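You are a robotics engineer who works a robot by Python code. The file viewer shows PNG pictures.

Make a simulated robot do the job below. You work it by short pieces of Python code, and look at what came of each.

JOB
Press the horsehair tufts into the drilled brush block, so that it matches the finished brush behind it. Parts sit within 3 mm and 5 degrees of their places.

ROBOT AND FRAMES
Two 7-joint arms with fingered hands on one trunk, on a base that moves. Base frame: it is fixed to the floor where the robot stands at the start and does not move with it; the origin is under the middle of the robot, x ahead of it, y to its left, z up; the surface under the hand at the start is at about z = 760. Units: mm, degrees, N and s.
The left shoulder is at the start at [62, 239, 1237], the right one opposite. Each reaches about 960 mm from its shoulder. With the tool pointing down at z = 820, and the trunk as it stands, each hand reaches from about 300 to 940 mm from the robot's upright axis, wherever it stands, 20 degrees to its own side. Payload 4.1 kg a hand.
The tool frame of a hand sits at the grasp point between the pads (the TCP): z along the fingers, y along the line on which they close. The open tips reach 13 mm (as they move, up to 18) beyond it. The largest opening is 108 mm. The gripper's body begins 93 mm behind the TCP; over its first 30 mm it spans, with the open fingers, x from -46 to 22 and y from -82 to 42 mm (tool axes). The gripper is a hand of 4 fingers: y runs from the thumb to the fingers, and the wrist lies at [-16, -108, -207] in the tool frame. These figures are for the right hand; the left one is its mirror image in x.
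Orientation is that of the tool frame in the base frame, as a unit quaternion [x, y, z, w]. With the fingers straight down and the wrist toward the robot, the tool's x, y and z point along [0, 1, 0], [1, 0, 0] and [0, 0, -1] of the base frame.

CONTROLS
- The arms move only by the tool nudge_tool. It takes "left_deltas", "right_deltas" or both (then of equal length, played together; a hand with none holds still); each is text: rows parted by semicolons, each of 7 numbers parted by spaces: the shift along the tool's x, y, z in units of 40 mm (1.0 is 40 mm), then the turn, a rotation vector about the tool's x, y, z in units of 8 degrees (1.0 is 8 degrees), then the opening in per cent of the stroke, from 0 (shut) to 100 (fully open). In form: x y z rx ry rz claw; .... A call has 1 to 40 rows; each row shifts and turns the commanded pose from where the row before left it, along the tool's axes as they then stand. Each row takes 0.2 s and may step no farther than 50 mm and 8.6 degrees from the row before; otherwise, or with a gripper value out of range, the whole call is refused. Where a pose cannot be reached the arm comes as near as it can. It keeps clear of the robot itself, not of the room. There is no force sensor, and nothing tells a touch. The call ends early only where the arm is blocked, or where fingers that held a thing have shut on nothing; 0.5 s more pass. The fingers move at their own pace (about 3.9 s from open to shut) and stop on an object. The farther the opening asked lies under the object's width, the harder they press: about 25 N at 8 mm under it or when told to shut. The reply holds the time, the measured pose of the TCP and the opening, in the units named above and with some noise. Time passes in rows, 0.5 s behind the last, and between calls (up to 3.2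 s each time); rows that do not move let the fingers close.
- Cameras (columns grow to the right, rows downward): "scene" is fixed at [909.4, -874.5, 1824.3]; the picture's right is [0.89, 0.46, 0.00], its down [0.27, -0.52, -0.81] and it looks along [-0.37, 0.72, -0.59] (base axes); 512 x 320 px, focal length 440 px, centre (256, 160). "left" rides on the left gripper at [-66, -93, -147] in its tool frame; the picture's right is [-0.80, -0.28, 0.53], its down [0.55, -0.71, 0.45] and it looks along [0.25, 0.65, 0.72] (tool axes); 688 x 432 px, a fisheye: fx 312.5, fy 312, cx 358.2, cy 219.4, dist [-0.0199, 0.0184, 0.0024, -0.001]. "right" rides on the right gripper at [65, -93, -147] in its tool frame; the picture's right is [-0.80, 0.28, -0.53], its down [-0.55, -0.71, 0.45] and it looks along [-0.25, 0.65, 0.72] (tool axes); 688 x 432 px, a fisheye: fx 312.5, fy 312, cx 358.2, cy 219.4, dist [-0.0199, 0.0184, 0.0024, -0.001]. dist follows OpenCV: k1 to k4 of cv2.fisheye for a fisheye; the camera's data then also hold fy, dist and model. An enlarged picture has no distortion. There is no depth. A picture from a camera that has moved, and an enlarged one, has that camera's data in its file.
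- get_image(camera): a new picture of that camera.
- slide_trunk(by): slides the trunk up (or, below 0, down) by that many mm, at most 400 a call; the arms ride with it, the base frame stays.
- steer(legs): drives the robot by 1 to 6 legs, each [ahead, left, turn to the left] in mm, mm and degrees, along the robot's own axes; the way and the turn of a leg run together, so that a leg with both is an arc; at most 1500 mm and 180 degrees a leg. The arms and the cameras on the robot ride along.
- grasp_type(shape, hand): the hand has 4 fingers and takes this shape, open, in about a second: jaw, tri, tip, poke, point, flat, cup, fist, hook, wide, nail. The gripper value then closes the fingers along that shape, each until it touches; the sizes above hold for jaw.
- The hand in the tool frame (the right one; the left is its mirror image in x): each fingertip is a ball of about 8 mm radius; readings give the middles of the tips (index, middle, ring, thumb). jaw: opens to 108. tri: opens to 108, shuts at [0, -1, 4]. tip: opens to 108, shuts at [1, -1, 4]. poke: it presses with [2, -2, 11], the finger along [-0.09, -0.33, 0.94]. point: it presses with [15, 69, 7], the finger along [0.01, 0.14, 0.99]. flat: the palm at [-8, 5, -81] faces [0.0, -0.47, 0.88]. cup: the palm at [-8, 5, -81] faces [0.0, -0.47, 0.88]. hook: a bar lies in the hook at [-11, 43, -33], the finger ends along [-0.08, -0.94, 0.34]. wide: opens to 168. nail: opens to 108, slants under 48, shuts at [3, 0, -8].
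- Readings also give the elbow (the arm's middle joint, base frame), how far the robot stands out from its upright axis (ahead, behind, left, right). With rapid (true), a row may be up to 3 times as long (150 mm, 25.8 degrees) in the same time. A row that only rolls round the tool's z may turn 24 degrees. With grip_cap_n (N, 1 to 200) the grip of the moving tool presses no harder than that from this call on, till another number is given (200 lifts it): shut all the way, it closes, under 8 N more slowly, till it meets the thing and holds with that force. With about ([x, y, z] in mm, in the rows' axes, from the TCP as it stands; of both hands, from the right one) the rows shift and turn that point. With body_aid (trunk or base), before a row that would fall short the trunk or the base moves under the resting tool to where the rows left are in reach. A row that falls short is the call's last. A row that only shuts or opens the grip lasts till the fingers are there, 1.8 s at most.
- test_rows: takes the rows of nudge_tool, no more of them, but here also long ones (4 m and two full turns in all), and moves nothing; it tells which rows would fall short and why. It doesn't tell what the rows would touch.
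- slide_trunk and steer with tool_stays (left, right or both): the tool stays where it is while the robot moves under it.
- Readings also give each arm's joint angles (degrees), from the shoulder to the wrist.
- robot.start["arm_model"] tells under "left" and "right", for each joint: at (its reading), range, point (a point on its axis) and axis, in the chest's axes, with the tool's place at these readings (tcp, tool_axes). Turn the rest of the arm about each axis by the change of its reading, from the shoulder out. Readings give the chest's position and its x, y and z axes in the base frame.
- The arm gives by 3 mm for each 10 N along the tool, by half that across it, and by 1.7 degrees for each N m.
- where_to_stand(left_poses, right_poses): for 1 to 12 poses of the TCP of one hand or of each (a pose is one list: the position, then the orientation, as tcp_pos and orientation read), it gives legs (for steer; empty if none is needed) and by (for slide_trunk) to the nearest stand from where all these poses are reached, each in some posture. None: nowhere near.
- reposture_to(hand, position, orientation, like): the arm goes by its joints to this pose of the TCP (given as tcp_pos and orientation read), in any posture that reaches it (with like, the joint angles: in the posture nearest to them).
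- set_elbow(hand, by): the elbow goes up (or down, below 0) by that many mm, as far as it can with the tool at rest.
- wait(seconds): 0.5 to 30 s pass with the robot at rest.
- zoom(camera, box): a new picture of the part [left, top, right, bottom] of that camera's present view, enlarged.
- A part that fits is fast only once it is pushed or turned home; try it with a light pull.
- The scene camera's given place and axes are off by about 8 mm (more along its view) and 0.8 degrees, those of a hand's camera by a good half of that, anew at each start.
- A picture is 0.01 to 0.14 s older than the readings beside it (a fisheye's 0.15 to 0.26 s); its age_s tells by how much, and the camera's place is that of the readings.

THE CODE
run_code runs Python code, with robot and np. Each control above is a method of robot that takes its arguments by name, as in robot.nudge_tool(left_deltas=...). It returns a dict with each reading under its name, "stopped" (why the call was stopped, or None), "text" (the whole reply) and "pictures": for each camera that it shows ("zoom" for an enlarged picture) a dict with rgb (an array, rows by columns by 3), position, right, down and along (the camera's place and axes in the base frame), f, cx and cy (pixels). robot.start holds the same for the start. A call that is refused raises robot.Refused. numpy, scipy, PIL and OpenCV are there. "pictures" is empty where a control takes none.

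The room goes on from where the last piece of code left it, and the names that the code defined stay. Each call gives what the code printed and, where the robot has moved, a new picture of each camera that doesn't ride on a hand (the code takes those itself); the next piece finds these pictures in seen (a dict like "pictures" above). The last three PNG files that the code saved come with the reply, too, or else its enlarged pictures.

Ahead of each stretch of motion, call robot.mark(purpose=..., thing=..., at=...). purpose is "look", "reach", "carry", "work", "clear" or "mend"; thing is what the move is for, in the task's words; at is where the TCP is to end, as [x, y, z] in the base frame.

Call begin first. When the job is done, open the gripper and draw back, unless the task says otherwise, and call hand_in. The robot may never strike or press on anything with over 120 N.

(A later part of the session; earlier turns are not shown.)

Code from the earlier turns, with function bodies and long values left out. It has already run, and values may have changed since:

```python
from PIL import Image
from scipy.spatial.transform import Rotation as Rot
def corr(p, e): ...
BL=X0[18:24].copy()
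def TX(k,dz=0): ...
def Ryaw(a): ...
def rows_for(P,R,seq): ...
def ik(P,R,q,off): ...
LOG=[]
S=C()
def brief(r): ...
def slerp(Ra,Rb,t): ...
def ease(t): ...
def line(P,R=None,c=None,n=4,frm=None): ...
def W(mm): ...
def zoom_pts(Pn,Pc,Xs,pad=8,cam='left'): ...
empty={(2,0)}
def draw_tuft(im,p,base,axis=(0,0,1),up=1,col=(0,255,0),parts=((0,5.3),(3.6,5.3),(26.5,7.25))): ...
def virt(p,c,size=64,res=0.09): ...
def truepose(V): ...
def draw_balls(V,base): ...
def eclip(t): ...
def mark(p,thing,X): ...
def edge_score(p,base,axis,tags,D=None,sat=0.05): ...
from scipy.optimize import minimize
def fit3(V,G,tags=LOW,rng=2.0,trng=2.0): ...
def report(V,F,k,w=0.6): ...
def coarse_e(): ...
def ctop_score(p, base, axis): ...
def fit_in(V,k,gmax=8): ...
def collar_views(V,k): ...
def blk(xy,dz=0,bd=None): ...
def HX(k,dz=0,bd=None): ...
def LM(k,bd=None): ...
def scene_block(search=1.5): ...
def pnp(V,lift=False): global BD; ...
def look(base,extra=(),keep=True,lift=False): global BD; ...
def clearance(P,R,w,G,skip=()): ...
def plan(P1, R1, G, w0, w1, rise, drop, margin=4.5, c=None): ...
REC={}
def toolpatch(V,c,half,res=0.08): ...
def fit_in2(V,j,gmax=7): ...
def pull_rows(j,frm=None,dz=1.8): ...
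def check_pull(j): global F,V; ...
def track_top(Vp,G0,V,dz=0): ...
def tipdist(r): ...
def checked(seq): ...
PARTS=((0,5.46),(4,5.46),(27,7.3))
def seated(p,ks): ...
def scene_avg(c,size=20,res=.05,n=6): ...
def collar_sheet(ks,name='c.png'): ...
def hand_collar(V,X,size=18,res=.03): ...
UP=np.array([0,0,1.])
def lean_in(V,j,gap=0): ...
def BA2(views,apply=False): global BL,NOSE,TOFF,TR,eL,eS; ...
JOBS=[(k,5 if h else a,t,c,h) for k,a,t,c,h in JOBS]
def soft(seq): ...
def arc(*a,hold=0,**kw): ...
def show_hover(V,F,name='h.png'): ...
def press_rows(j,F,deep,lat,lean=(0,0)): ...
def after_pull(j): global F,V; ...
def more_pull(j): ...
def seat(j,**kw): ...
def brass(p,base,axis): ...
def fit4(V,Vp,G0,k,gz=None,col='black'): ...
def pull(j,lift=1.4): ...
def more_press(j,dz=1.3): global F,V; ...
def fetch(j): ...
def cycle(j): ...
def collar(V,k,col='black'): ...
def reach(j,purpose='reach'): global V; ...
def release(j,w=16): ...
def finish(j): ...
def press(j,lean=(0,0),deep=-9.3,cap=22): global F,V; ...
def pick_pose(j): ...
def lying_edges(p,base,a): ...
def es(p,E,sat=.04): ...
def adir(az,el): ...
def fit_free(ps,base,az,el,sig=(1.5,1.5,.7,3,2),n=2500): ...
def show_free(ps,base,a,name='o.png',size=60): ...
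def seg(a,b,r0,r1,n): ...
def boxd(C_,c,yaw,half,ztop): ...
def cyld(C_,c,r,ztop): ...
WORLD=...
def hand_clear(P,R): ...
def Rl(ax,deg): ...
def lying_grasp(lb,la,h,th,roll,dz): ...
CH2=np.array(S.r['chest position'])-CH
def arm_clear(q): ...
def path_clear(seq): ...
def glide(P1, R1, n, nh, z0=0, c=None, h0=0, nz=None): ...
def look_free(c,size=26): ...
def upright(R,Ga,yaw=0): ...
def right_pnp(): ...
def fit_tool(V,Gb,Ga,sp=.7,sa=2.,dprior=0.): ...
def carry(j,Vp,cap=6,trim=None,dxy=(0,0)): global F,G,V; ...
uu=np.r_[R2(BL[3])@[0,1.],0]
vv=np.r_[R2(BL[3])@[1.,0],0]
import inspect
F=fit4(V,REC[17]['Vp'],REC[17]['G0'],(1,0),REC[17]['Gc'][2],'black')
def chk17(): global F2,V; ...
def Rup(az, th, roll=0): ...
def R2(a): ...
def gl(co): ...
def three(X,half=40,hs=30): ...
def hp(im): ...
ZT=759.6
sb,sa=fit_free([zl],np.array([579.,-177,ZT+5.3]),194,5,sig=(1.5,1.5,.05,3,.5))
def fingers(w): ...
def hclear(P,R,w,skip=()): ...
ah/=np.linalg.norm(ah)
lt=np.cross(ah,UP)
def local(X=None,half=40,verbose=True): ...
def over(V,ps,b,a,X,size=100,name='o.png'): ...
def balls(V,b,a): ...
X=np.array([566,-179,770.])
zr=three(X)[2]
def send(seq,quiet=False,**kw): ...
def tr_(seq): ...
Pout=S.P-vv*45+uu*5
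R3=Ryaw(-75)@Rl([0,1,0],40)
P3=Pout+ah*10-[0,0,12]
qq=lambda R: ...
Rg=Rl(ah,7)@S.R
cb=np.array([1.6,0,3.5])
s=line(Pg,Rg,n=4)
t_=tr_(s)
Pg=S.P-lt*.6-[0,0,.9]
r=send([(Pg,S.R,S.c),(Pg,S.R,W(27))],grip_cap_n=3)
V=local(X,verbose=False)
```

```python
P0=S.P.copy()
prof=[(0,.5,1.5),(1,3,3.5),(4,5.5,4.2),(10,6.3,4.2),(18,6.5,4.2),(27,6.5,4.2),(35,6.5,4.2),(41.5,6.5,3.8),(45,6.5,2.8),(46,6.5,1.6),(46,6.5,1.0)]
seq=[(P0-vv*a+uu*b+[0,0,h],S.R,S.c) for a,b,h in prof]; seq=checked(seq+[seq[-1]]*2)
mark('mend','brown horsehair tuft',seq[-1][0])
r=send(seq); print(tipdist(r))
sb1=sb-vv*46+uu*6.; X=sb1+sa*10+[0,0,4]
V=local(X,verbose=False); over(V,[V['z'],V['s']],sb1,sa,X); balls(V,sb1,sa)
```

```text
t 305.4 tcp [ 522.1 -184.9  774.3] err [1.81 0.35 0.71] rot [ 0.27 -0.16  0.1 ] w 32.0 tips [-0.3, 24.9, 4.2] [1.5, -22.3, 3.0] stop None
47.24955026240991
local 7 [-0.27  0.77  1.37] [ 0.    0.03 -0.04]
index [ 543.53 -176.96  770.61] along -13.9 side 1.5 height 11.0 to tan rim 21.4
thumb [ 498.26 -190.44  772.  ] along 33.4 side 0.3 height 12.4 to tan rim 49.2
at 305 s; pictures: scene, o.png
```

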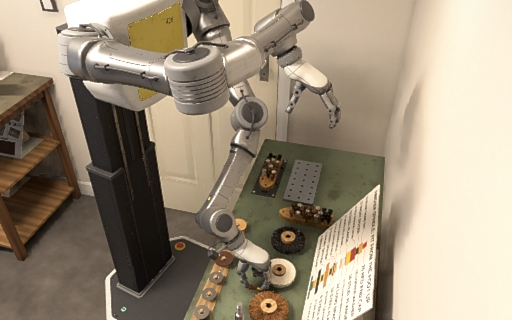

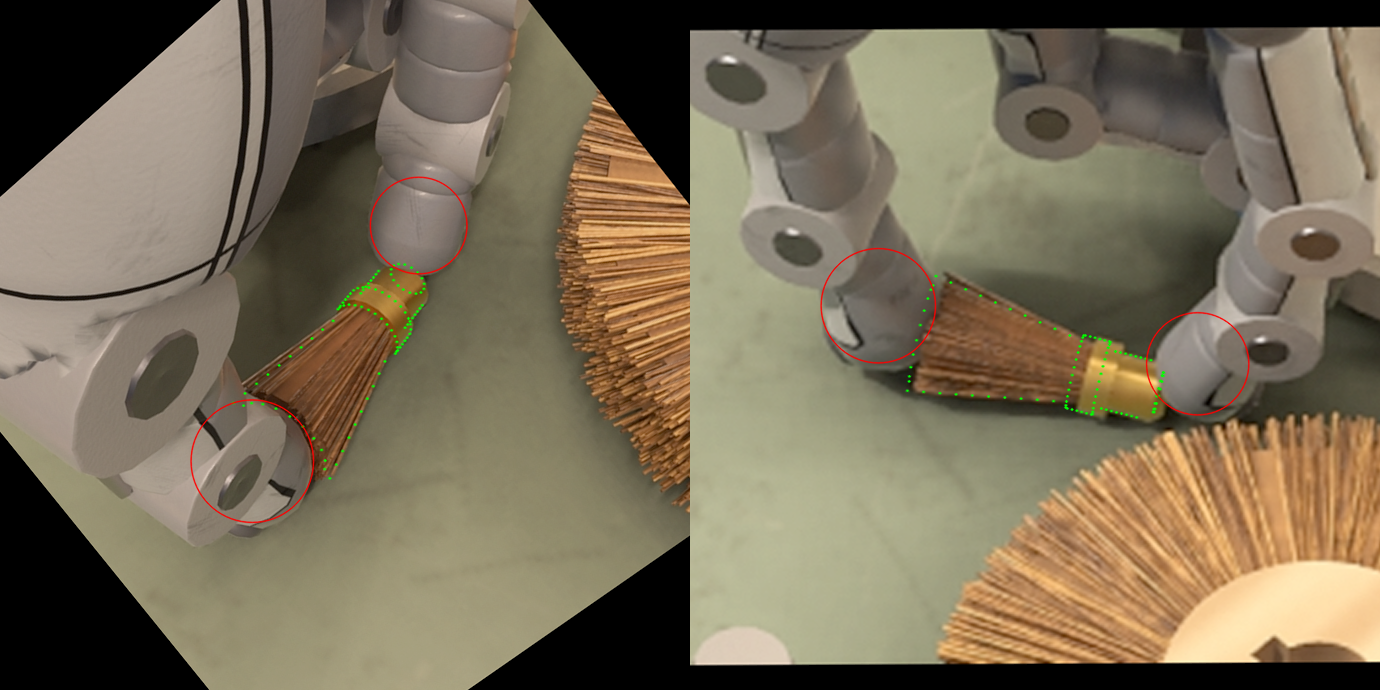

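```python
r=send([(S.P,S.R,W(40))],grip_cap_n=6); print(tipdist(r))
V=local(X,verbose=False)
sb2,sa2=fit_free([V['z']],sb1,195,5.8,sig=(1.5,1.5,.05,3,.5)); sbs,sas=fit_free([V['s']],sb1+[1.5,0,0],195,5.8,sig=(1.5,1.5,.05,3,.5))
over(V,[V['z'],V['s']],sb2,sa2,X); balls(V,sb2,sa2)
```

```text
t 306.9 tcp [ 522.2 -184.8  774. ] err [1.91 0.45 0.41] rot [ 0.36 -0.23  0.1 ] w 39.7 tips [0.3, 27.7, 3.8] [1.8, -27.5, 2.9] stop None
55.227710435975894
local 7 [-0.18  0.99  0.85] [-0.02  0.04 -0.01]
free fit [ 531.02 -181.94  764.89  194.12    6.37] score 0.84
free fit [ 532.18 -181.63  764.88  193.41    6.04] score 0.91
index [ 546.05 -175.22  770.39] along -16.2 side 2.8 height 10.8 to tan rim 21.2
thumb [ 493.34 -191.64  771.6 ] along 38.9 side -0.2 height 12.0 to tan rim 53.2
at 307 s; pictures: scene, o.png
```

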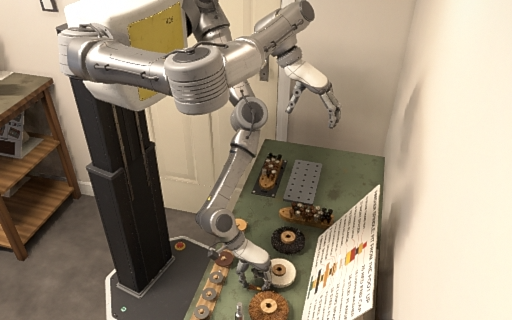

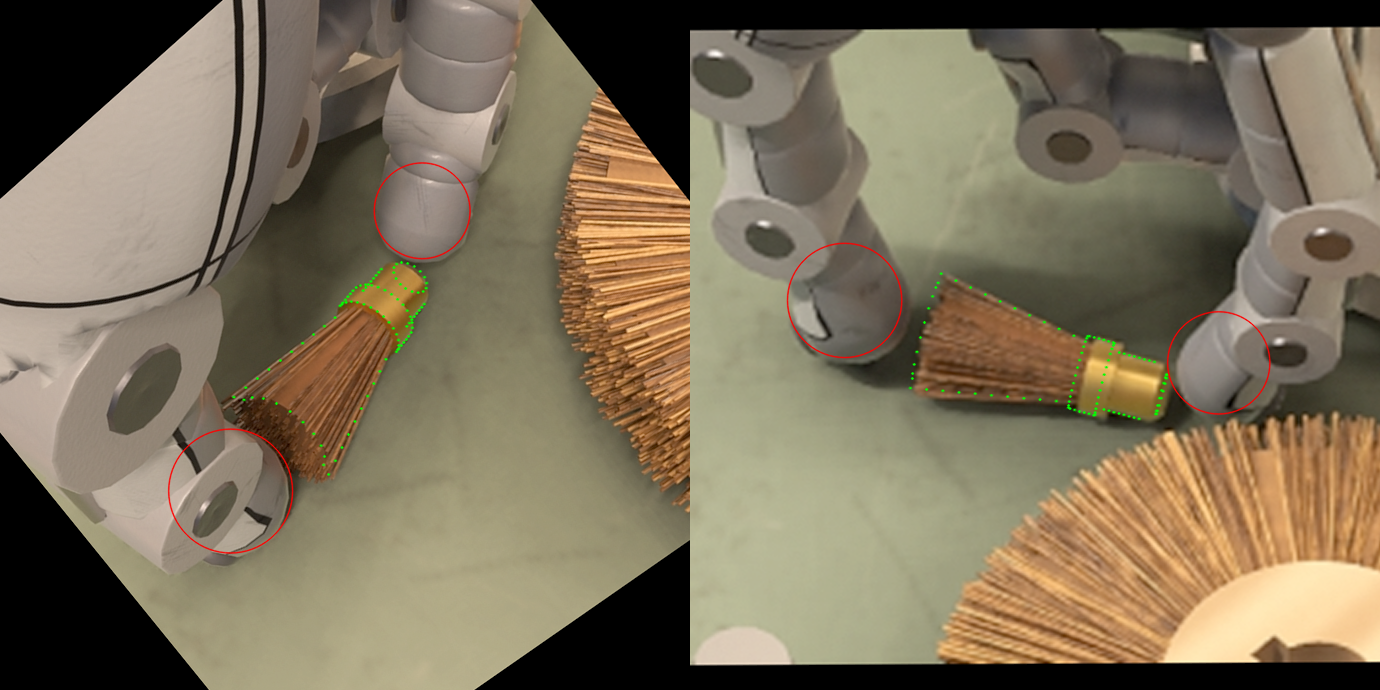

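```python
sb,sa=sb2,adir(193.8,6.1); ah=sa*[1,1,0]; ah/=np.linalg.norm(ah); lt=np.cross(ah,UP)
R3=Ryaw(193.8-270)@Rl([0,1,0],35)
R3=min((Rl(ah,s_*2.)@R3 for s_ in(1,-1)),key=lambda R:-R[2,1]); print(R3)
cb=np.array([0,-.4,3.4]); g_=sb+sa*21
P3=np.r_[g_[:2],ZT+11]-R3@cb-np.array([0,.3,.6])
Pp=P3+[0,0,3.5]; N=23; seq=[]
for i in range(1,N+1):
    h=eclip((i-1.5)/19); P=S.P+(Pp-S.P)*h; P[2]=S.P[2]+24*eclip(i/4)+(Pp[2]-S.P[2]-24)*eclip((i-17)/6)
    seq.append((P,slerp(S.R,R3,h),S.c if i<8 else W(23)))
for s_ in seq[::2]: print(s_[0].round(0),hclear(s_[0],s_[1],s_[2]*1.08,('table',)))
print(max(np.degrees(Rot.from_matrix(a[1].T@b[1]).magnitude()) for a,b in zip(seq[:-1],seq[1:])))
seq=checked(seq+[seq[-1]]*2)
mark('mend','brown horsehair tuft',P3)
r=send(seq); print(r['left_joint angles'],r['left_elbow'],r['chest position'])
X=sb+sa*12+[0,0,3]; V=local(X,30); over(V,[V['z'],V['s']],sb,sa,X,80); balls(V,sb,sa)
```

```text
[[ 0.79  0.24  0.56]
 [ 0.21 -0.97  0.11]
 [ 0.57  0.03 -0.82]]
[ 520. -185.  777.] (6.2, 'index', 'tan')
[ 520. -185.  794.] (8.8, 'iball', 'tan')
[ 519. -185.  798.] (8.1, 'iball', 'tan')
[ 518. -186.  798.] (6.2, 'iball', 'tan')
[ 516. -186.  798.] (10.7, 'iball', 'tan')
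[ 515. -187.  798.] (11.0, 'iball', 'tan')
[ 513. -187.  798.] (12.6, 'iball', 'tan')
[ 511. -187.  798.] (15.2, 'iball', 'tan')
[ 510. -188.  798.] (17.9, 'iball', 'tan')
[ 509. -188.  792.] (19.0, 'iball', 'tan')
[ 509. -188.  782.] (19.5, 'iball', 'tan')
[ 509. -188.  776.] (19.4, 'index', 'tan')
8.348451810115222
t 312.0 tcp [ 510.3 -187.7  777.2] err [1.38 0.28 0.9 ] rot [ 0.02 -0.2   0.16] w 23.9 tips [-0.8, 19.1, 4.1] [1.5, -19.8, 3.0] stop None
[54.3, 0.2, -118.7, 63.8, -15.3, -42.8, 68.9] [372.4, 169.2, 1151.6] [5.4, -0.3, 1393.5]
[([501.0, -157.0], [1.4, -0.4], 0.68), ([527.0, -256.0], [1.6, -0.4], 0.9), ([484.0, -232.0], [1.8, -0.6], 0.95), ([470.0, -220.0], [1.8, -0.6], 0.95), ([491.0, -271.0], [1.8, -0.6], 0.95), ([511.0, -292.0], [1.8, -0.4], 0.97), ([488.0, -135.0], [1.4, -0.4], 0.81)]
local 7 [-1.54  0.38 -0.02] [ 0.04 -0.05 -0.09]
index [ 513.76 -205.62  773.31] along 22.4 side -18.9 height 13.7 to tan rim 28.9
thumb [ 505.74 -167.48  774.19] along 21.1 side 20.1 height 14.6 to tan rim 55.2
at 312 s; pictures: scene, o.png
```

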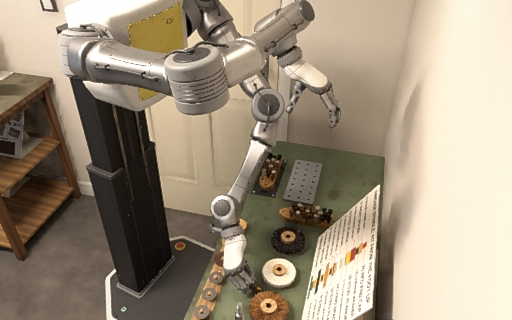

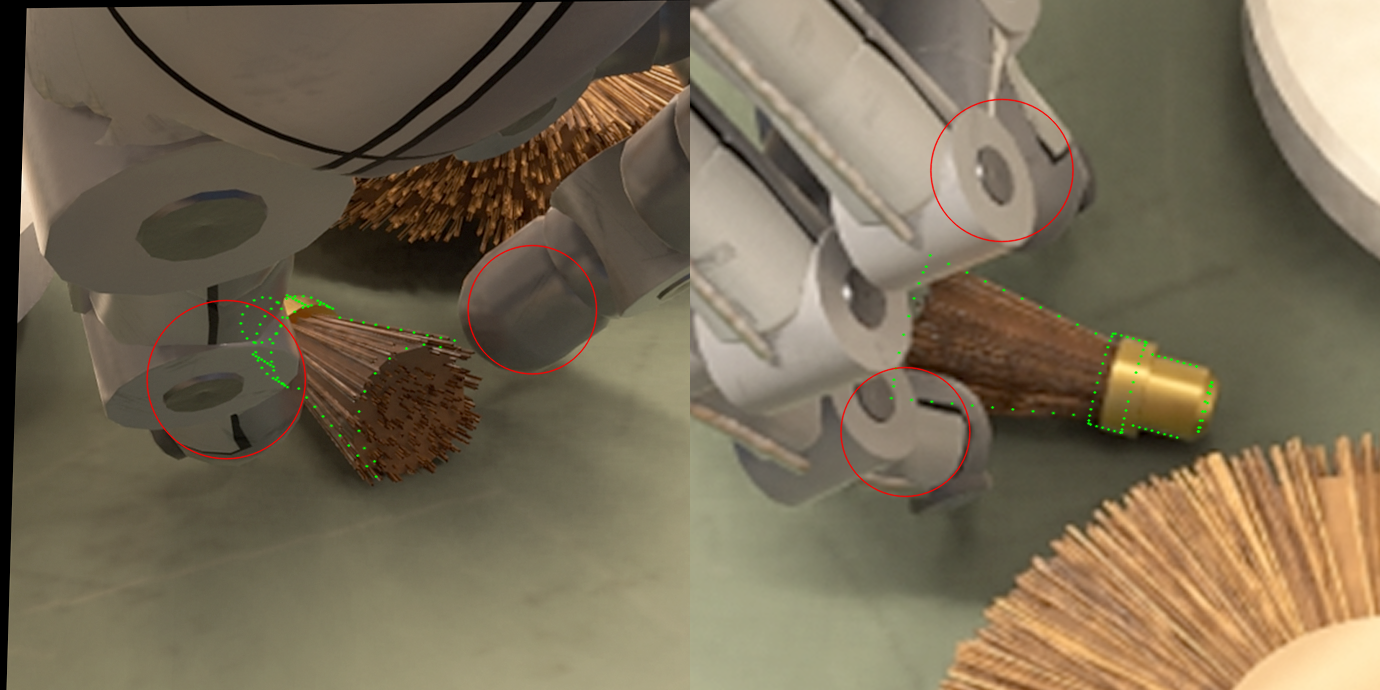

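```python
P3=S.P-ah*1.2-[0,0,3.5]
r=send([(P3,S.R,S.c),(P3,S.R,S.c),(P3,S.R,0)],grip_cap_n=6); print(tipdist(r))
V=local(X,30,verbose=False); balls(V,sb,sa)
off=np.array([1.2,.3,0]); Vs=dict(V['s'],position=V['s']['position']-off)
sb3,sa3=fit_free([Vs],sb,193.8,6,sig=(1.,1.,.3,3,1)); over(V,[V['z'],Vs],sb3,sa3,X,80)
P,R=truepose(V); Gb=(sb3-P)@R; Ga=sa3@R; print(Gb,Ga); Vgrip=V
```

```text
t 314.6 tcp [ 512.1 -188.3  773. ] err [ 2.01 -0.61  0.2 ] rot [-0.01 -0.2   0.27] w 11.2 tips [-0.3, 11.2, 3.6] [-0.6, -15.5, 2.6] stop None
26.720404188559723
local 6 [-1.95  0.78  0.54] [ 0.04 -0.03 -0.07]
index [ 512.75 -197.21  770.8 ] along 21.4 side -10.5 height 11.2 to tan rim 33.2
thumb [ 505.62 -171.46  770.53] along 22.2 side 16.2 height 10.9 to tan rim 52.8
free fit [ 530.57 -181.44  764.91  192.96    6.62] score 0.81
[14.07 -0.27 20.16] [-0.75 -0.01 -0.66]
at 315 s; pictures: scene, o.png
```

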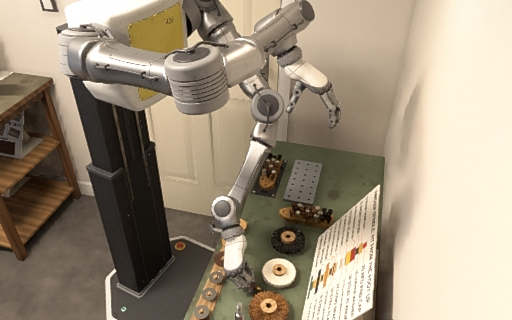

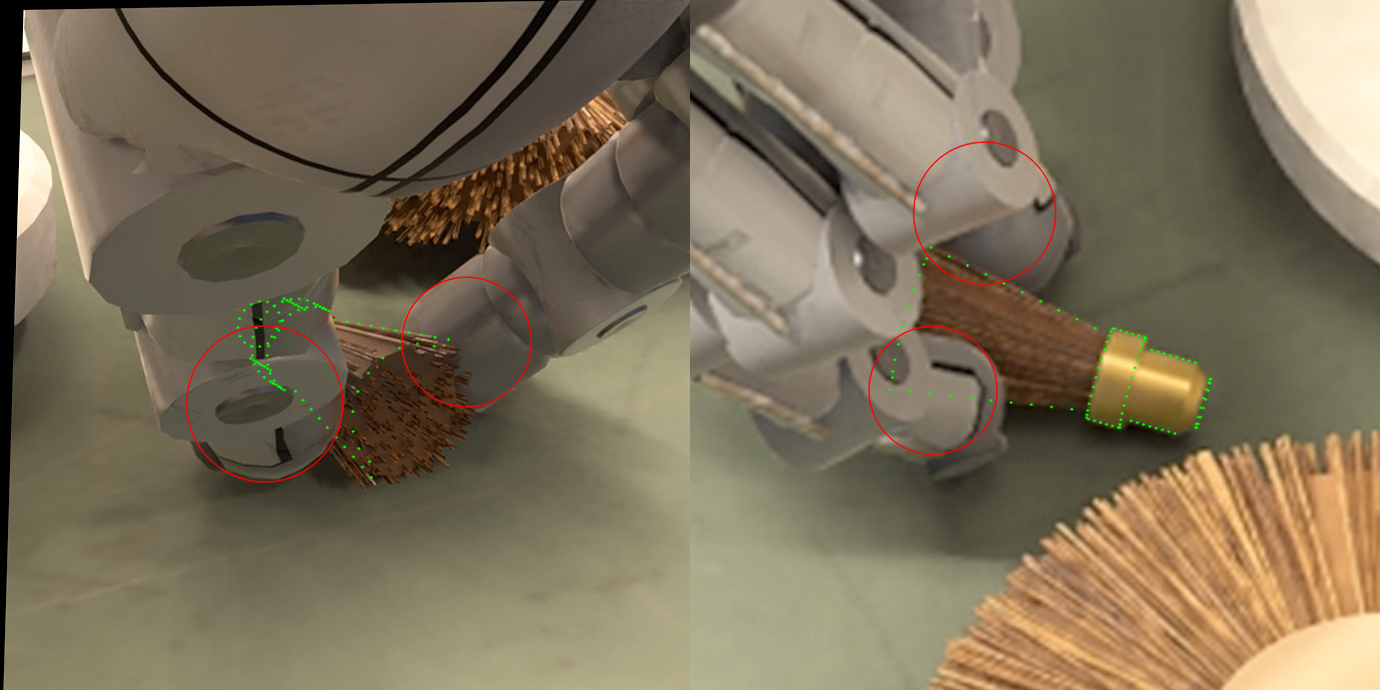

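```python
t=(0,1); P0=S.P.copy()
Ru=upright(S.R,Ga); y0=np.degrees(np.arctan2(Ru[1,1],Ru[0,1])); Ru=Rl(UP,(BL[3]-25)-y0)@Ru; Pu=TX(t,15)-Ru@Gb; print(Ru,Pu)
mark('mend','brown horsehair tuft',Pu)
seq=[(P0+[0,0,z_],S.R,0) for z_ in (1.2,3.5,7.5,13,18,21,22,22,22)]
r=send(seq); print(tipdist(r))
V=local(X+[0,0,22],30,verbose=False); P,R=truepose(V); Vs=dict(V['s'],position=V['s']['position']-off)
b_,a_=fit_free([Vs],P+R@Gb,193,6,sig=(1.5,.5,1.5,1,5)); over(V,[V['z'],Vs],b_,a_,X+[0,0,22],80); print((b_-P)@R,a_@R)
```

```text
[[ 0.13  0.98 -0.16]
 [ 0.65 -0.2  -0.73]
 [-0.75 -0.01 -0.66]] [435.45 262.92 810.99]
t 316.4 tcp [ 511.6 -187.9  795.9] err [ 1.51 -0.21  1.1 ] rot [ 0.08 -0.04  0.29] w 11.0 tips [-0.3, 11.2, 3.6] [0.0, -14.1, 3.3] stop None
25.30355706219977
local 10 [-1.32  0.48 -0.08] [-0.01 -0.08 -0.1 ]
free fit [ 531.4  -181.56  786.33  193.5     6.47] score 0.77
[14.28 -0.43 20.26] [-0.75  0.   -0.66]
at 316 s; pictures: scene, o.png
```

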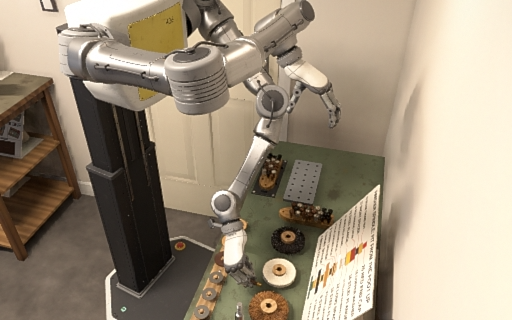

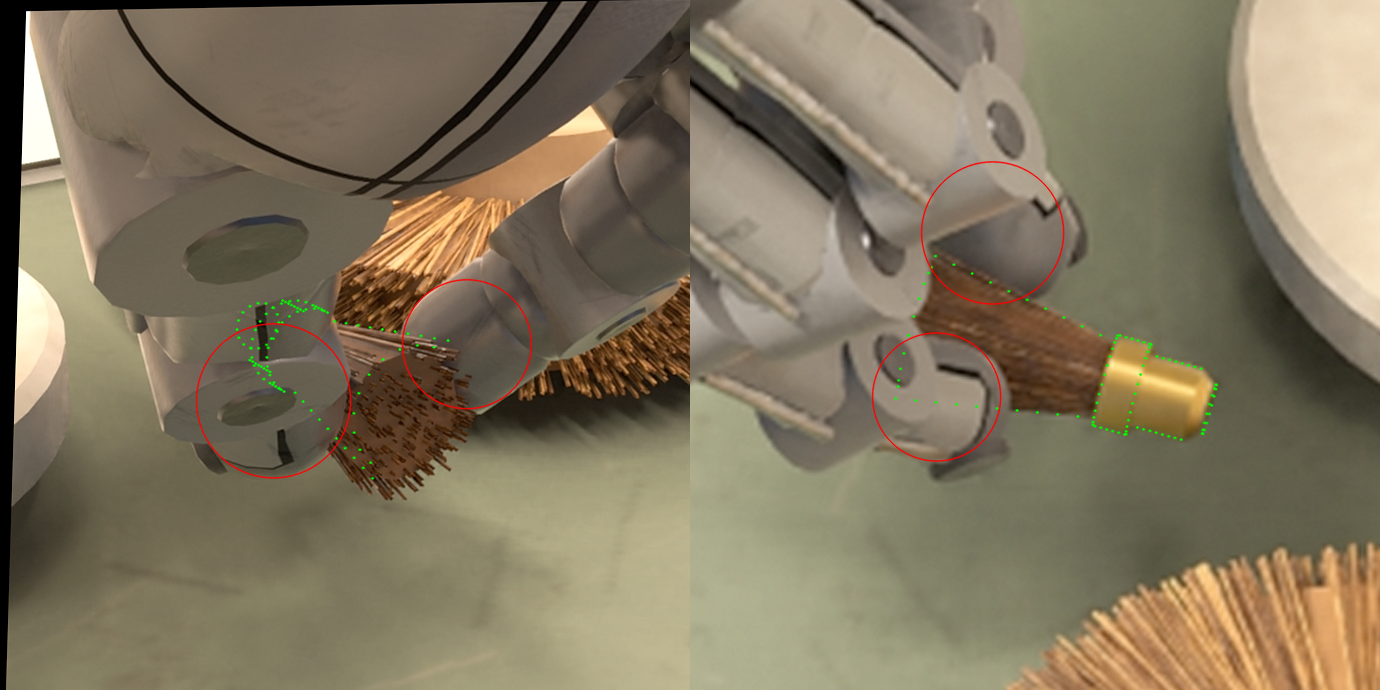

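```python
Gb=np.array([14.0,-.5,20.5])
Pu=TX(t,15)-Ru@Gb-np.array([-.4,-.2,.4]); N=25; seq=[]
for i in range(1,N+1):
    h=eclip(i/24); P=S.P+(Pu-S.P)*h; P[0]-=22*np.sin(np.pi*h); P[2]=S.P[2]+34*eclip(i/9)+(Pu[2]-S.P[2]-34)*eclip((i-18)/7)
    seq.append((P,slerp(S.R,Ru,h),0))
q=np.array(S.r['left_joint angles'])
for s_ in seq[::2]:
    tp=s_[0]+np.array([Gb-Ga*5,Gb+Ga*22])@s_[1].T; q,e_,el_=ik(s_[0],s_[1],q,CH2)
    print(s_[0].round(0),hclear(s_[0],s_[1],10),min((round(float((f(tp)-[6,10]).min()),1),n) for n,f in WORLD.items()),arm_clear(q),q.round(0))
print(max(np.degrees(Rot.from_matrix(a[1].T@b[1]).magnitude()) for a,b in zip(seq[:-1],seq[1:])))
seq=checked(seq+[seq[-1]]*2)
```

```text
[ 509. -186.  796.] (23.8, 'iball', 'tan') (18.0, 'tan') (78.7, 'discs') [  57.    2. -118.   68.  -13.  -44.   69.]
[ 505. -171.  803.] (24.4, 'tball', 'white') (11.4, 'white') (87.1, 'discs') [  57.    5. -117.   73.  -14.  -45.   70.]
[ 495. -141.  815.] (27.6, 'tball', 'white') (12.6, 'white') (99.7, 'discs') [  56.   12. -115.   81.  -16.  -46.   74.]
[483. -99. 825.] (38.2, 'iball', 'white') (20.7, 'white') (110.6, 'discs') [  53.   20. -112.   89.  -19.  -45.   79.]
[469. -48. 829.] (33.6, 'tball', 'black') (15.4, 'black') (126.0, 'discs') [  48.   29. -107.   94.  -24.  -40.   86.]
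[456.   8. 829.] (23.6, 'iball', 'black') (-0.3, 'black') (105.6, 'tufts') [  40.   39. -100.   97.  -30.  -31.   94.]
[447.  67. 829.] (30.2, 'iball', 'black') (25.0, 'black') (78.8, 'tufts') [ 29.  47. -88.  98. -34. -19. 100.]
[441. 124. 829.] (34.1, 'index', 'model') (14.3, 'modelb') (69.9, 'tufts') [ 18.  51. -74.  96. -31.  -6. 102.]
[438. 175. 829.] (26.3, 'iball', 'model') (16.1, 'modelb') (62.1, 'tufts') [ 11.  54. -65.  93. -25.   5. 103.]
[437. 217. 828.] (44.1, 'tball', 'tray') (20.2, 'tray') (54.6, 'tufts') [  8.  55. -61.  89. -19.  13. 105.]
[436. 246. 822.] (38.8, 'tball', 'tray') (14.4, 'tray') (49.7, 'tufts') [  6.  56. -59.  84. -15.  19. 106.]
[436. 261. 814.] (31.7, 'tball', 'tray') (7.0, 'tray') (47.1, 'tufts') [  6.  55. -59.  81. -12.  23. 107.]
[436. 263. 811.] (28.3, 'tball', 'tray') (3.6, 'tray') (44.9, 'tufts') [  6.  55. -59.  80. -12.  24. 107.]
6.589754626317116
at 316 s; pictures: scene
```

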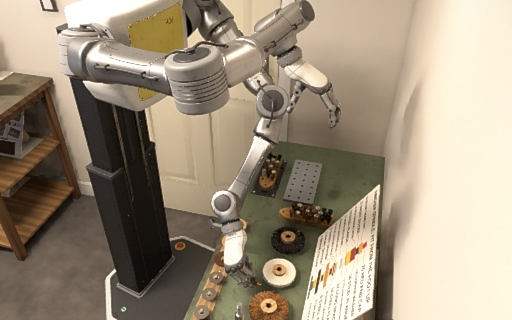

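```python
seq=[]
for i in range(1,N+1):
    h=eclip(i/24); P=S.P+(Pu-S.P)*h; P[0]-=38*np.sin(np.pi*h); P[2]=S.P[2]+40*eclip(i/8)+(Pu[2]-S.P[2]-40)*eclip((i-18)/7)
    seq.append((P,slerp(S.R,Ru,h),0))
print(min(hclear(s_[0],s_[1],10) for s_ in seq),min((round(float((f(s_[0]+np.array([Gb-Ga*5,Gb+Ga*22])@s_[1].T)-[6,10]).min()),1),n) for n,f in WORLD.items() for s_ in seq[:-3]))
seq=checked(seq+[seq[-1]]*2)
r=send(seq); print(tipdist(r),r['left_joint angles'],r['left_elbow'],r['chest position'])
def hov_look(k_X,gap):
    global V,zr
    V=look(k_X+[0,0,gap],extra=[k_X-[0,0,5]],keep=False)
    Pn,e=right_pnp(); zr=corr(zoom_pts(Pn,corr(Pn,e),[k_X+np.array([a,b,h]) for a in(-25,25) for b in(-25,25) for h in(0,45)],2,'right'),e)
    P,R=truepose(V); b_,a_=P+R@Gb,R@Ga; over(V,[V['z'],V['s'],zr],b_,a_,k_X+[0,0,gap+6],70); return b_,a_
b_,a_=hov_look(TX(t),15); print(b_-TX(t),np.degrees(a_[:2]))
```

```text
(24.0, 'iball', 'tan') (12.8, 'tray')
t 322.5 tcp [437.2 263.9 810.8] err [1.06 0.53 0.03] rot [ 0.14 -0.54  0.06] w 10.7 tips [-1.5, 12.7, 5.9] [0.1, -12.8, 3.4] stop None
25.67216391346861 [3.0, 52.4, -52.2, 78.8, -23.6, 25.4, 114.3] [105.8, 528.2, 1145.3] [4.1, 1.0, 1393.4]
pnp 6 2 cost 5 [-0.17  0.4   1.13  0.14 -0.22  0.06] block [ 0.02  0.55  0.   -0.    0.    0.22]
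{(2, 2): [-1.7, -1.8], (1, 0): [-1.6, -1.8], (2, 1): [-1.6, -1.8], (0, 0): [-1.6, -1.8], (1, 1): [-1.6, -1.8], (2, 0): [-1.6, -1.7], (2, 6): [-1.9, -1.8]}
[ 0.33  0.65 15.71] [-0.22 -0.14]
at 323 s; pictures: scene, o.png
```

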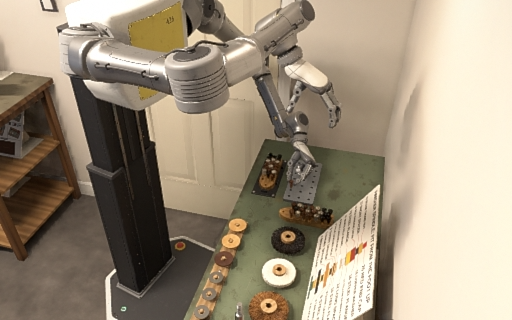

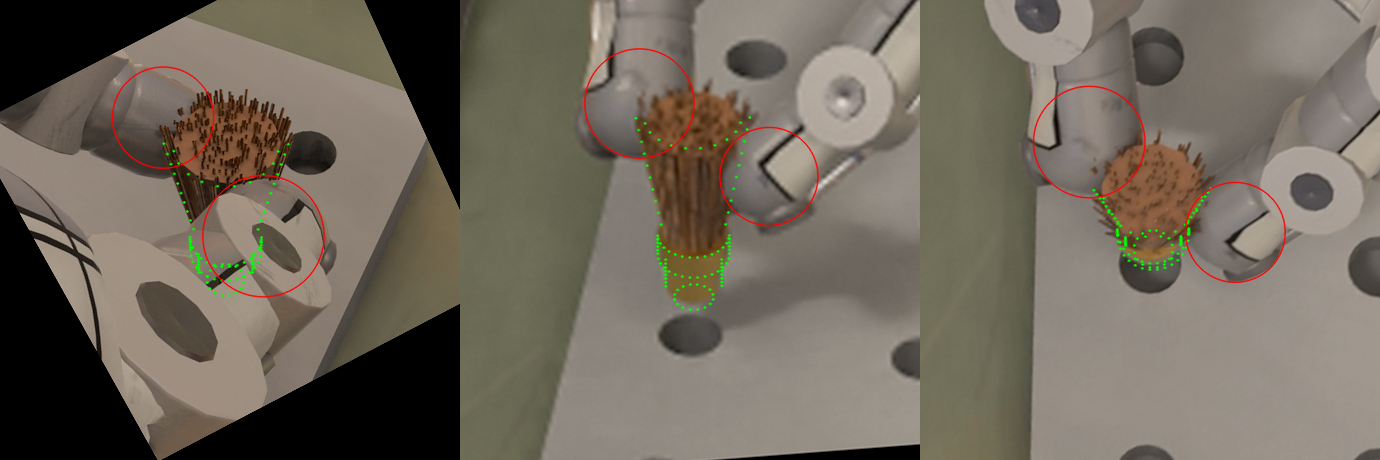

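```python
def fit_up(V,ps,b0,n=1500):
    def pose(x): a=np.r_[np.radians(x[3:]),1]; return b0+x[:3],a/np.linalg.norm(a)
    sg=np.array([.8,.8,.8,2.5,2.5])
    def f(x):
        b,a=pose(x)
        return -(sum(edge_score(p,b,a,('plug',))+.5*edge_score(p,b,a,('ctop',)) for p in ps)+.6*edge_score(ps[0],b,a,('cside','plugside'))+.6*sum(edge_score(p,b,a,('top',)) for p in [V['z']]+ps))+.004*np.sum((x/sg)**2)
    rs=np.random.RandomState(0); c=sorted([rs.randn(5)*sg for _ in range(n)],key=f)[:5]
    s=min((minimize(f,x,method='Nelder-Mead',options=dict(initial_simplex=np.vstack([x,x+np.diag([.2,.2,.2,.7,.7])]),maxfev=400)) for x in c),key=lambda s:s.fun)
    print('fit',s.x,'%.2f'%-s.fun); return pose(s.x)
b1,a1=fit_up(V,[V['s'],zr],b_); print('tip off',b1-a1*8-TX(t),'tilt',np.degrees(a1[:2]))
ims=[]
for p in (V['z'],V['s'],zr):
    q=virt(p,b1+[0,0,6],50,50/460); im=(255*(q['rgb']/255.)**0.75).astype(np.uint8); draw_tuft(im,q,b1,a1,parts=list(PARTS)) if 'axis' in inspect.signature(draw_tuft).parameters else draw_tuft(im,q,b1,parts=PARTS); ims.append(im)
Image.fromarray(np.hstack(ims)).save('o.png'); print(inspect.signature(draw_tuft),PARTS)
```

```text
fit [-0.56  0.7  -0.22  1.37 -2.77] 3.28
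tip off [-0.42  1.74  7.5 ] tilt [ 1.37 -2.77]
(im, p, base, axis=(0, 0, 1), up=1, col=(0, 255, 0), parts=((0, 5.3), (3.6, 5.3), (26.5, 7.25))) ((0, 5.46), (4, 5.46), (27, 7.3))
at 323 s; pictures: o.png
```

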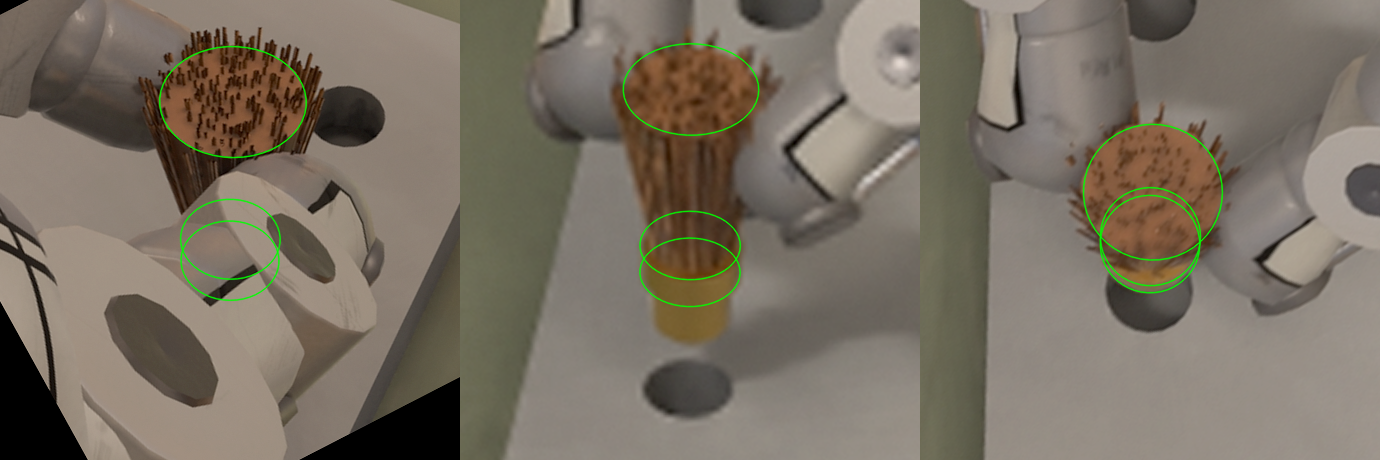

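```python
P,R=truepose(V); Gb=(b1-P)@R; Ga=a1@R; bias=b1-(S.P+S.R@Gb)
R1=Rot.from_rotvec(np.cross(a1,UP)*.8).as_matrix()@S.R
at=lambda g:TX(t,g)-R1@Gb-bias
seq=[((S.P+at(12))/2,slerp(S.R,R1,.5),0)]+[(at(g),R1,0) for g in (12,9.5,6.5,3.5,1.2,.2,.2,.2)]
mark('mend','brown horsehair tuft',seq[-1][0]); r=send(checked(seq))
b_,a_=hov_look(TX(t),0); print(b_-TX(t),np.degrees(a_[:2]))
```

```text
t 324.8 tcp [436.5 262.3 795. ] err [ 0.6  -0.65 -0.31] rot [ 0.45 -0.34  0.02] w 10.6 tips [-1.1, 12.1, 3.4] [0.1, -13.6, 3.1] stop None
pnp 7 2 cost 6 [-0.46 -0.58  1.11  0.17 -0.18  0.03] block [ 0.07  0.6   0.   -0.    0.    0.2 ]
{(0, 2): [-1.7, -1.9], (2, 2): [-1.7, -1.7], (1, 0): [-1.5, -1.8], (2, 1): [-1.6, -1.8], (0, 0): [-1.6, -1.8], (1, 1): [-1.6, -1.8], (0, 3): [-1.7, -1.8], (2, 5): [-1.9, -1.8], (2, 0): [-1.6, -1.7], (2, 6): [-1.9, -1.8]}
[-0.31 -0.96  0.18] [ 0.32 -0.59]
at 325 s; pictures: scene, o.png
```

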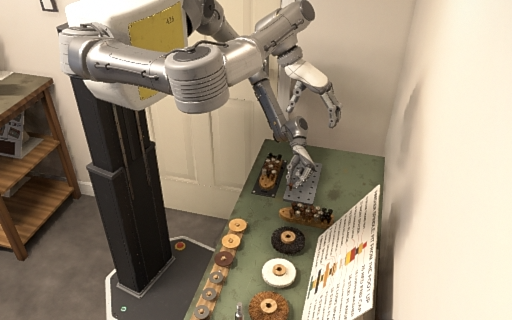

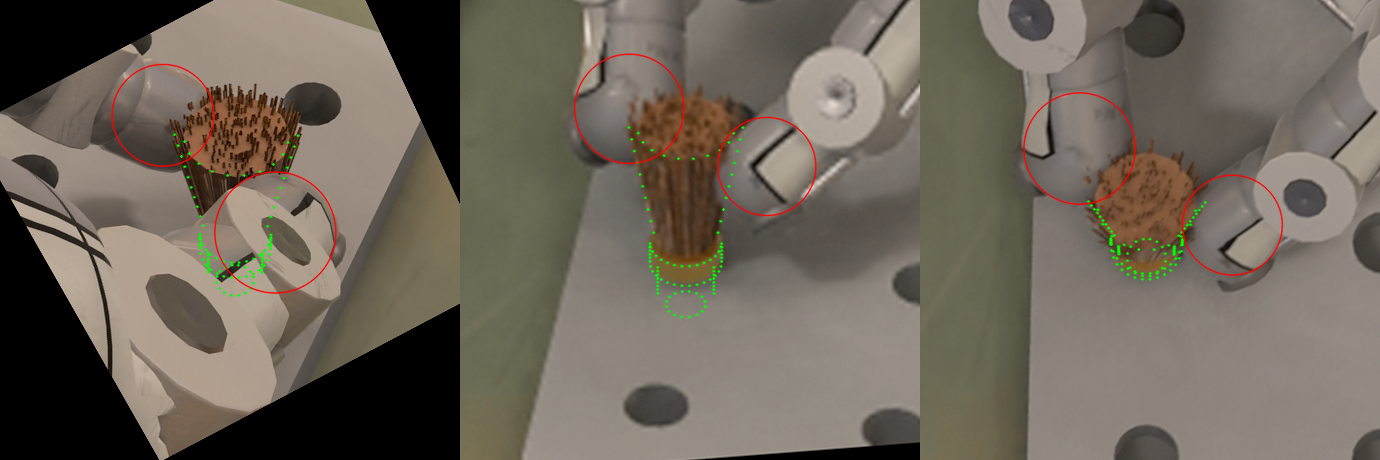

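```python
if len(JOBS)==19: JOBS.append(((0,0),-25,t,'brown',0))
empty.discard(t)
P1,R1,G_=pick_pose(19); print(P1,G_)
cb=np.array([0,-.4,3.4]); c0=S.P+S.R@cb; c1=P1+R1@cb; n=12
seq=[(S.P,S.R,W(21))]
for i in range(1,n+1):
    h=ease(i/n); R_=slerp(S.R,R1,h); seq.append((c0+(c1-c0)*h-R_@cb,R_,W(21)))
q=np.array(S.r['left_joint angles'])
for s_ in seq[::2]+[(P1+[0,0,40],R1,0),(HX((0,0),50),R1,0),(HX((0,0),18),R1,0)]:
    q,e_,el_=ik(s_[0],s_[1],q,CH2); print(q.round(0),round(e_,2),el_.round(0),arm_clear(q))
print(tr_(seq+[(P1+[0,0,40],R1,0),(HX((0,0),50),R1,0),(HX((0,0),18),R1,0)]))
```

```text
[434.84 257.12 800.27] [ 0.4 -0.4 28.2]
[  3.  49. -51.  72. -21.  31. 111.] 0.0 [ 109.  509. 1126.] (26.8, 'tufts')
[  3.  50. -52.  75. -23.  26. 111.] 0.0 [ 107.  515. 1132.] (30.8, 'tufts')
[  4.  54. -55.  83. -28.  14. 114.] 0.0 [ 111.  531. 1150.] (44.0, 'tufts')
[ 11.  59. -68.  92. -30.  -5. 115.] 0.0 [ 142.  550. 1182.] (65.5, 'tufts')
[ 19.  61. -81. 101. -23. -25. 107.] 0.0 [ 179.  552. 1201.] (87.5, 'tufts')
[ 23.  60. -87. 105. -19. -39. 100.] 0.0 [ 198.  545. 1200.] (97.5, 'tufts')
[ 24.  59. -88. 106. -18. -44.  98.] 0.0 [ 204.  541. 1197.] (99.9, 'tufts')
[ 26.  63. -89. 114. -15. -48.  96.] 0.0 [ 209.  554. 1223.] (139.7, 'tufts')
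[ 14.  65. -91. 121. -30. -55. 101.] 0.0 [ 143.  568. 1212.] (169.8, 'tufts')
[ 13.  62. -90. 114. -32. -52. 103.] 0.0 [ 141.  558. 1194.] (143.1, 'tufts')
every row is in reach
left fingertips at the last pose, as now bent (base frame): [[332.0, 248.0, 798.0], [319.0, 260.0, 866.0], [321.0, 278.0, 872.0], [307.0, 254.0, 799.0]]
at 325 s; pictures: scene
```

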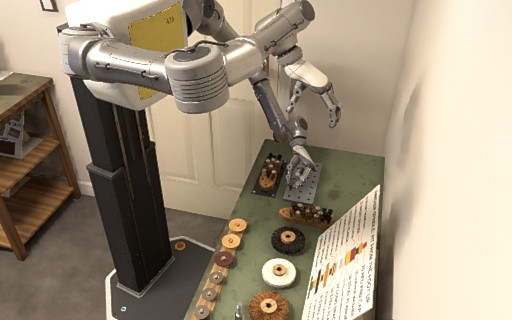

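```python
mark('reach','brown horsehair tuft',P1)
r=send(seq+[seq[-1]]*2); print(r['left_joint angles'],r['left_elbow'],r['chest position'])
V=look(TX(t)); P,R=truepose(V); g=(TX(t)-P)@R; print('tuft in tool',g,'wanted',G_); draw_balls(V,TX(t))
```

```text
t 328.7 tcp [434.7 257.4 799.7] err [-0.14  0.28 -0.57] rot [-0.14 -0.56  0.27] w 19.1 tips [0.7, 19.0, 5.1] [1.1, -19.0, 3.5] stop None
[30.5, 59.6, -97.4, 106.5, -21.3, -46.3, 107.1] [233.3, 539.9, 1213.0] [4.5, 0.8, 1393.2]
pnp 12 2 cost 7 [-1.06 -0.75  1.18  0.05 -0.38  0.34] block [ 0.07  0.61 -0.    0.    0.    0.19]
tuft in tool [ 0.99 -0.38 29.36] wanted [ 0.4 -0.4 28.2]
at 329 s; pictures: scene, o.png
```

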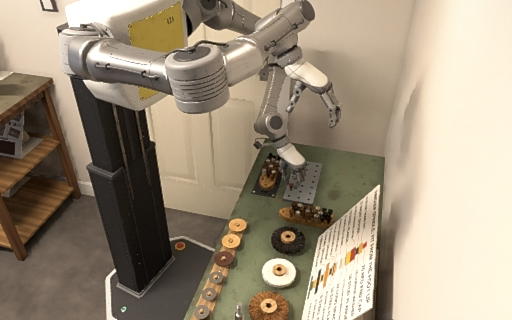

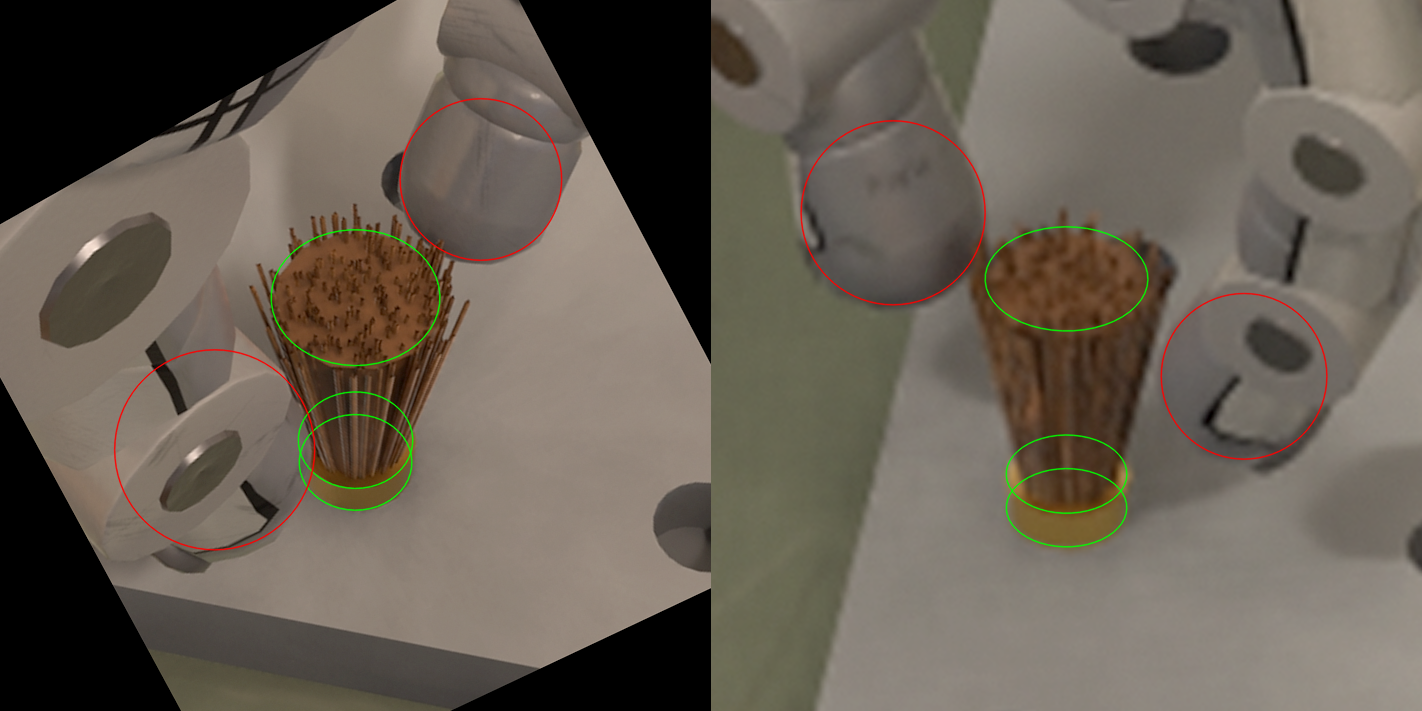

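```python
Vp=V; carry(19,Vp,trim=(.4,0,.7));
```

```text
t 330.0 tcp [435.1 256.8 799.1] err [ 0.17 -0.71 -0.47] rot [-0.14 -0.56  0.27] w 10.4 tips [-1.4, 12.5, 4.2] [0.1, -13.6, 2.6] stop None
pnp 13 2 cost 8 [-0.56 -1.55  0.62  0.05 -0.36  0.3 ] block [ 0.09  0.65 -0.    0.    0.    0.15]
gripped at [ 1.28 -1.01 28.11] top (array([1.07, 0.42, 1.11]), 0.8501349687576294)
arc [860.7   5.    1.    6.    5.    4. ] end clearances 4.8 1.9
t 333.5 tcp [320.9 251.7 825.3] err [ 0.01 -0.37  1.59] rot [-0.19 -0.2  -0.03] w 10.5 tips [-1.4, 12.5, 4.2] [0.2, -13.2, 3.4] stop None
[21.7, 64.0, -101.3, 118.6, -33.1, -57.0, 109.5] [175.6, 562.6, 1217.5] [4.2, 2.0, 1395.7]
pnp 9 2 cost 4 [-1.13 -0.68  1.57 -0.03 -0.01  0.01] block [-0.01  0.61 -0.    0.    0.    0.23]
match 0.83 scores 0.59 1.01 brass 1.00 t -0.8 lag -0.2 top [0.99 0.58 1.11] G [ 0.82 -0.4  27.43] tilt [ 0.79 -0.54] plug off, gap [-0.43  0.75 13.82]
at 333 s; pictures: scene, h.png
```

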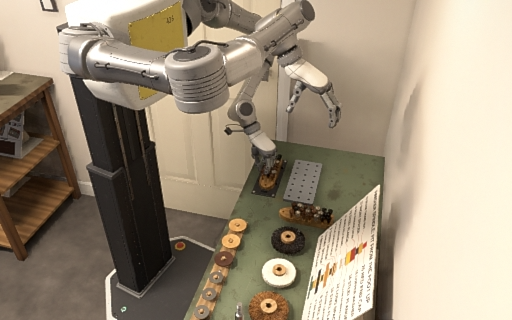

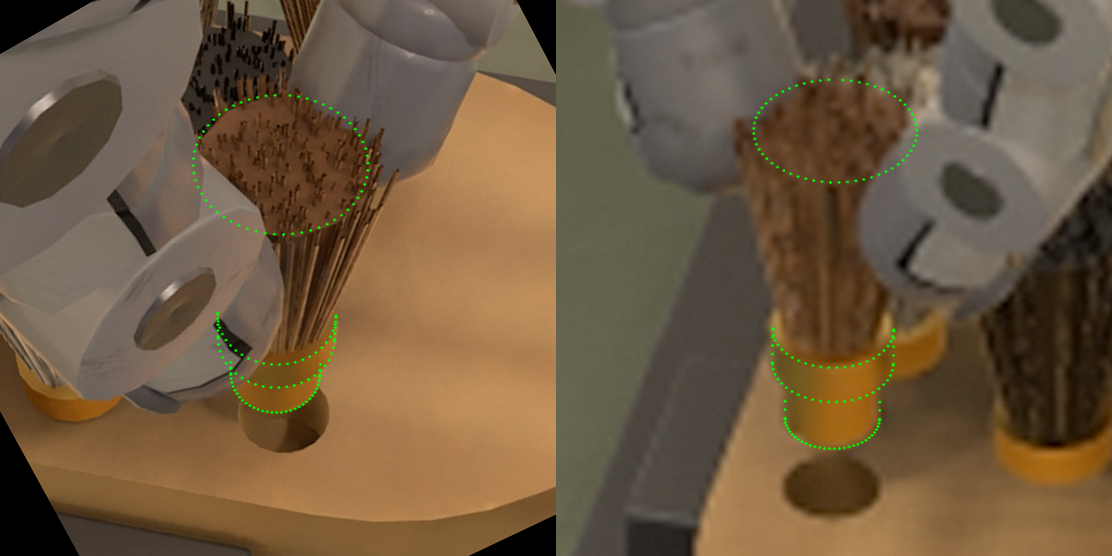

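```python
im=press(19); print(F['gap']); lean_in(V,19,max(0,F['gap']))
```

```text
t 334.8 tcp [321.9 252.5 816.5] err [1.05 0.86 2.31] rot [ 0.21  0.03 -0.03] w 11.1 tips [-1.4, 12.5, 4.2] [0.2, -13.2, 3.4] stop None
t 336.5 tcp [321.4 251.6 807.8] err [ 2.75 -1.04  7.21] rot [-0.07 -0.35 -0.19] w 10.4 tips [-2.0, 12.3, 3.6] [-0.4, -10.6, 2.0] stop None
pnp 7 1 cost 13 [ 0.82 -1.61  8.36  0.13 -0.2  -0.06] block [-0.01  0.51 -0.    0.    0.    0.21]
(0, 0) collar gap by top -0.50 (0.38), by bottom -0.25 (0.54), by scene -0.45 (0.74)
deflection [ 1.95 -0.93  6.79] [ 2.2 -1.   0. ] G [ 0.6  -0.15 25.38]
-0.4499999999999995
top off [ 0.12 -0.65] match 0.74 by outline [ 0.58 -1.38] 0.31 lean deg [ 0.23 -1.29] top in tool [-0.06  0.75 -2.06]
at 336 s; pictures: scene, p.png
```

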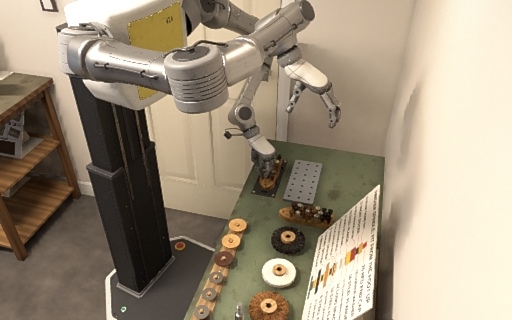

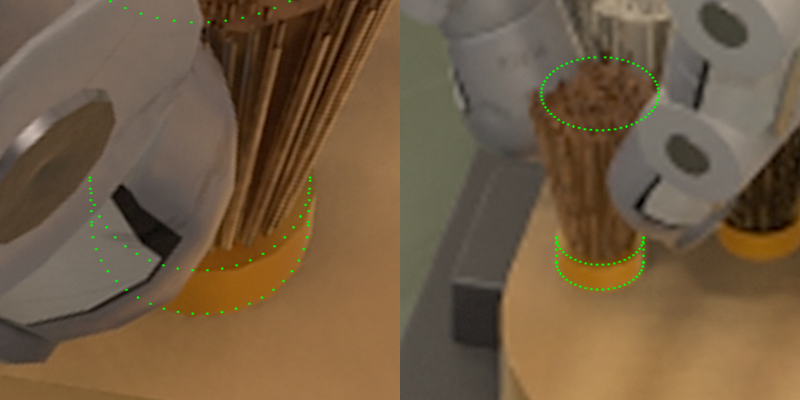

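```python
Vb=V; b=pull(19,1.6); Image.fromarray(np.vstack([im,b])).save('p.png'); print(REC[19]['lift'],REC[19]['gap'])
Image.fromarray(np.hstack([Vb['s']['rgb'],V['s']['rgb']])).save('a.png')
```

```text
top off [ 0.12 -0.65] match 0.74 by outline [ 0.58 -1.38] 0.31 lean deg [ 0.23 -1.29] top in tool [-0.06  0.75 -2.06]
t 338.0 tcp [322.1 251.8 812.3] err [ 0.9  -0.37  1.31] rot [ 0.14  0.12 -0.03] w 9.4 tips [-1.7, 11.7, 4.3] [0.5, -13.7, 2.4] stop None
pnp 7 1 cost 4 [-0.45 -0.46  1.53  0.29  0.05 -0.02] block [ 0.23  0.73  0.41 -0.69 -0.14  0.33]
(0, 0) collar gap by top 0.60 (0.60), by bottom 0.30 (0.63), by scene 0.40 (0.74)
block lifted at the hole by 1.19 G [-0.08 -0.86 26.9 ] bias change [ 0.68  0.22 -0.04]
1.1901278550079724 0.40000000000000124
at 338 s; pictures: scene, p.png, a.png
```

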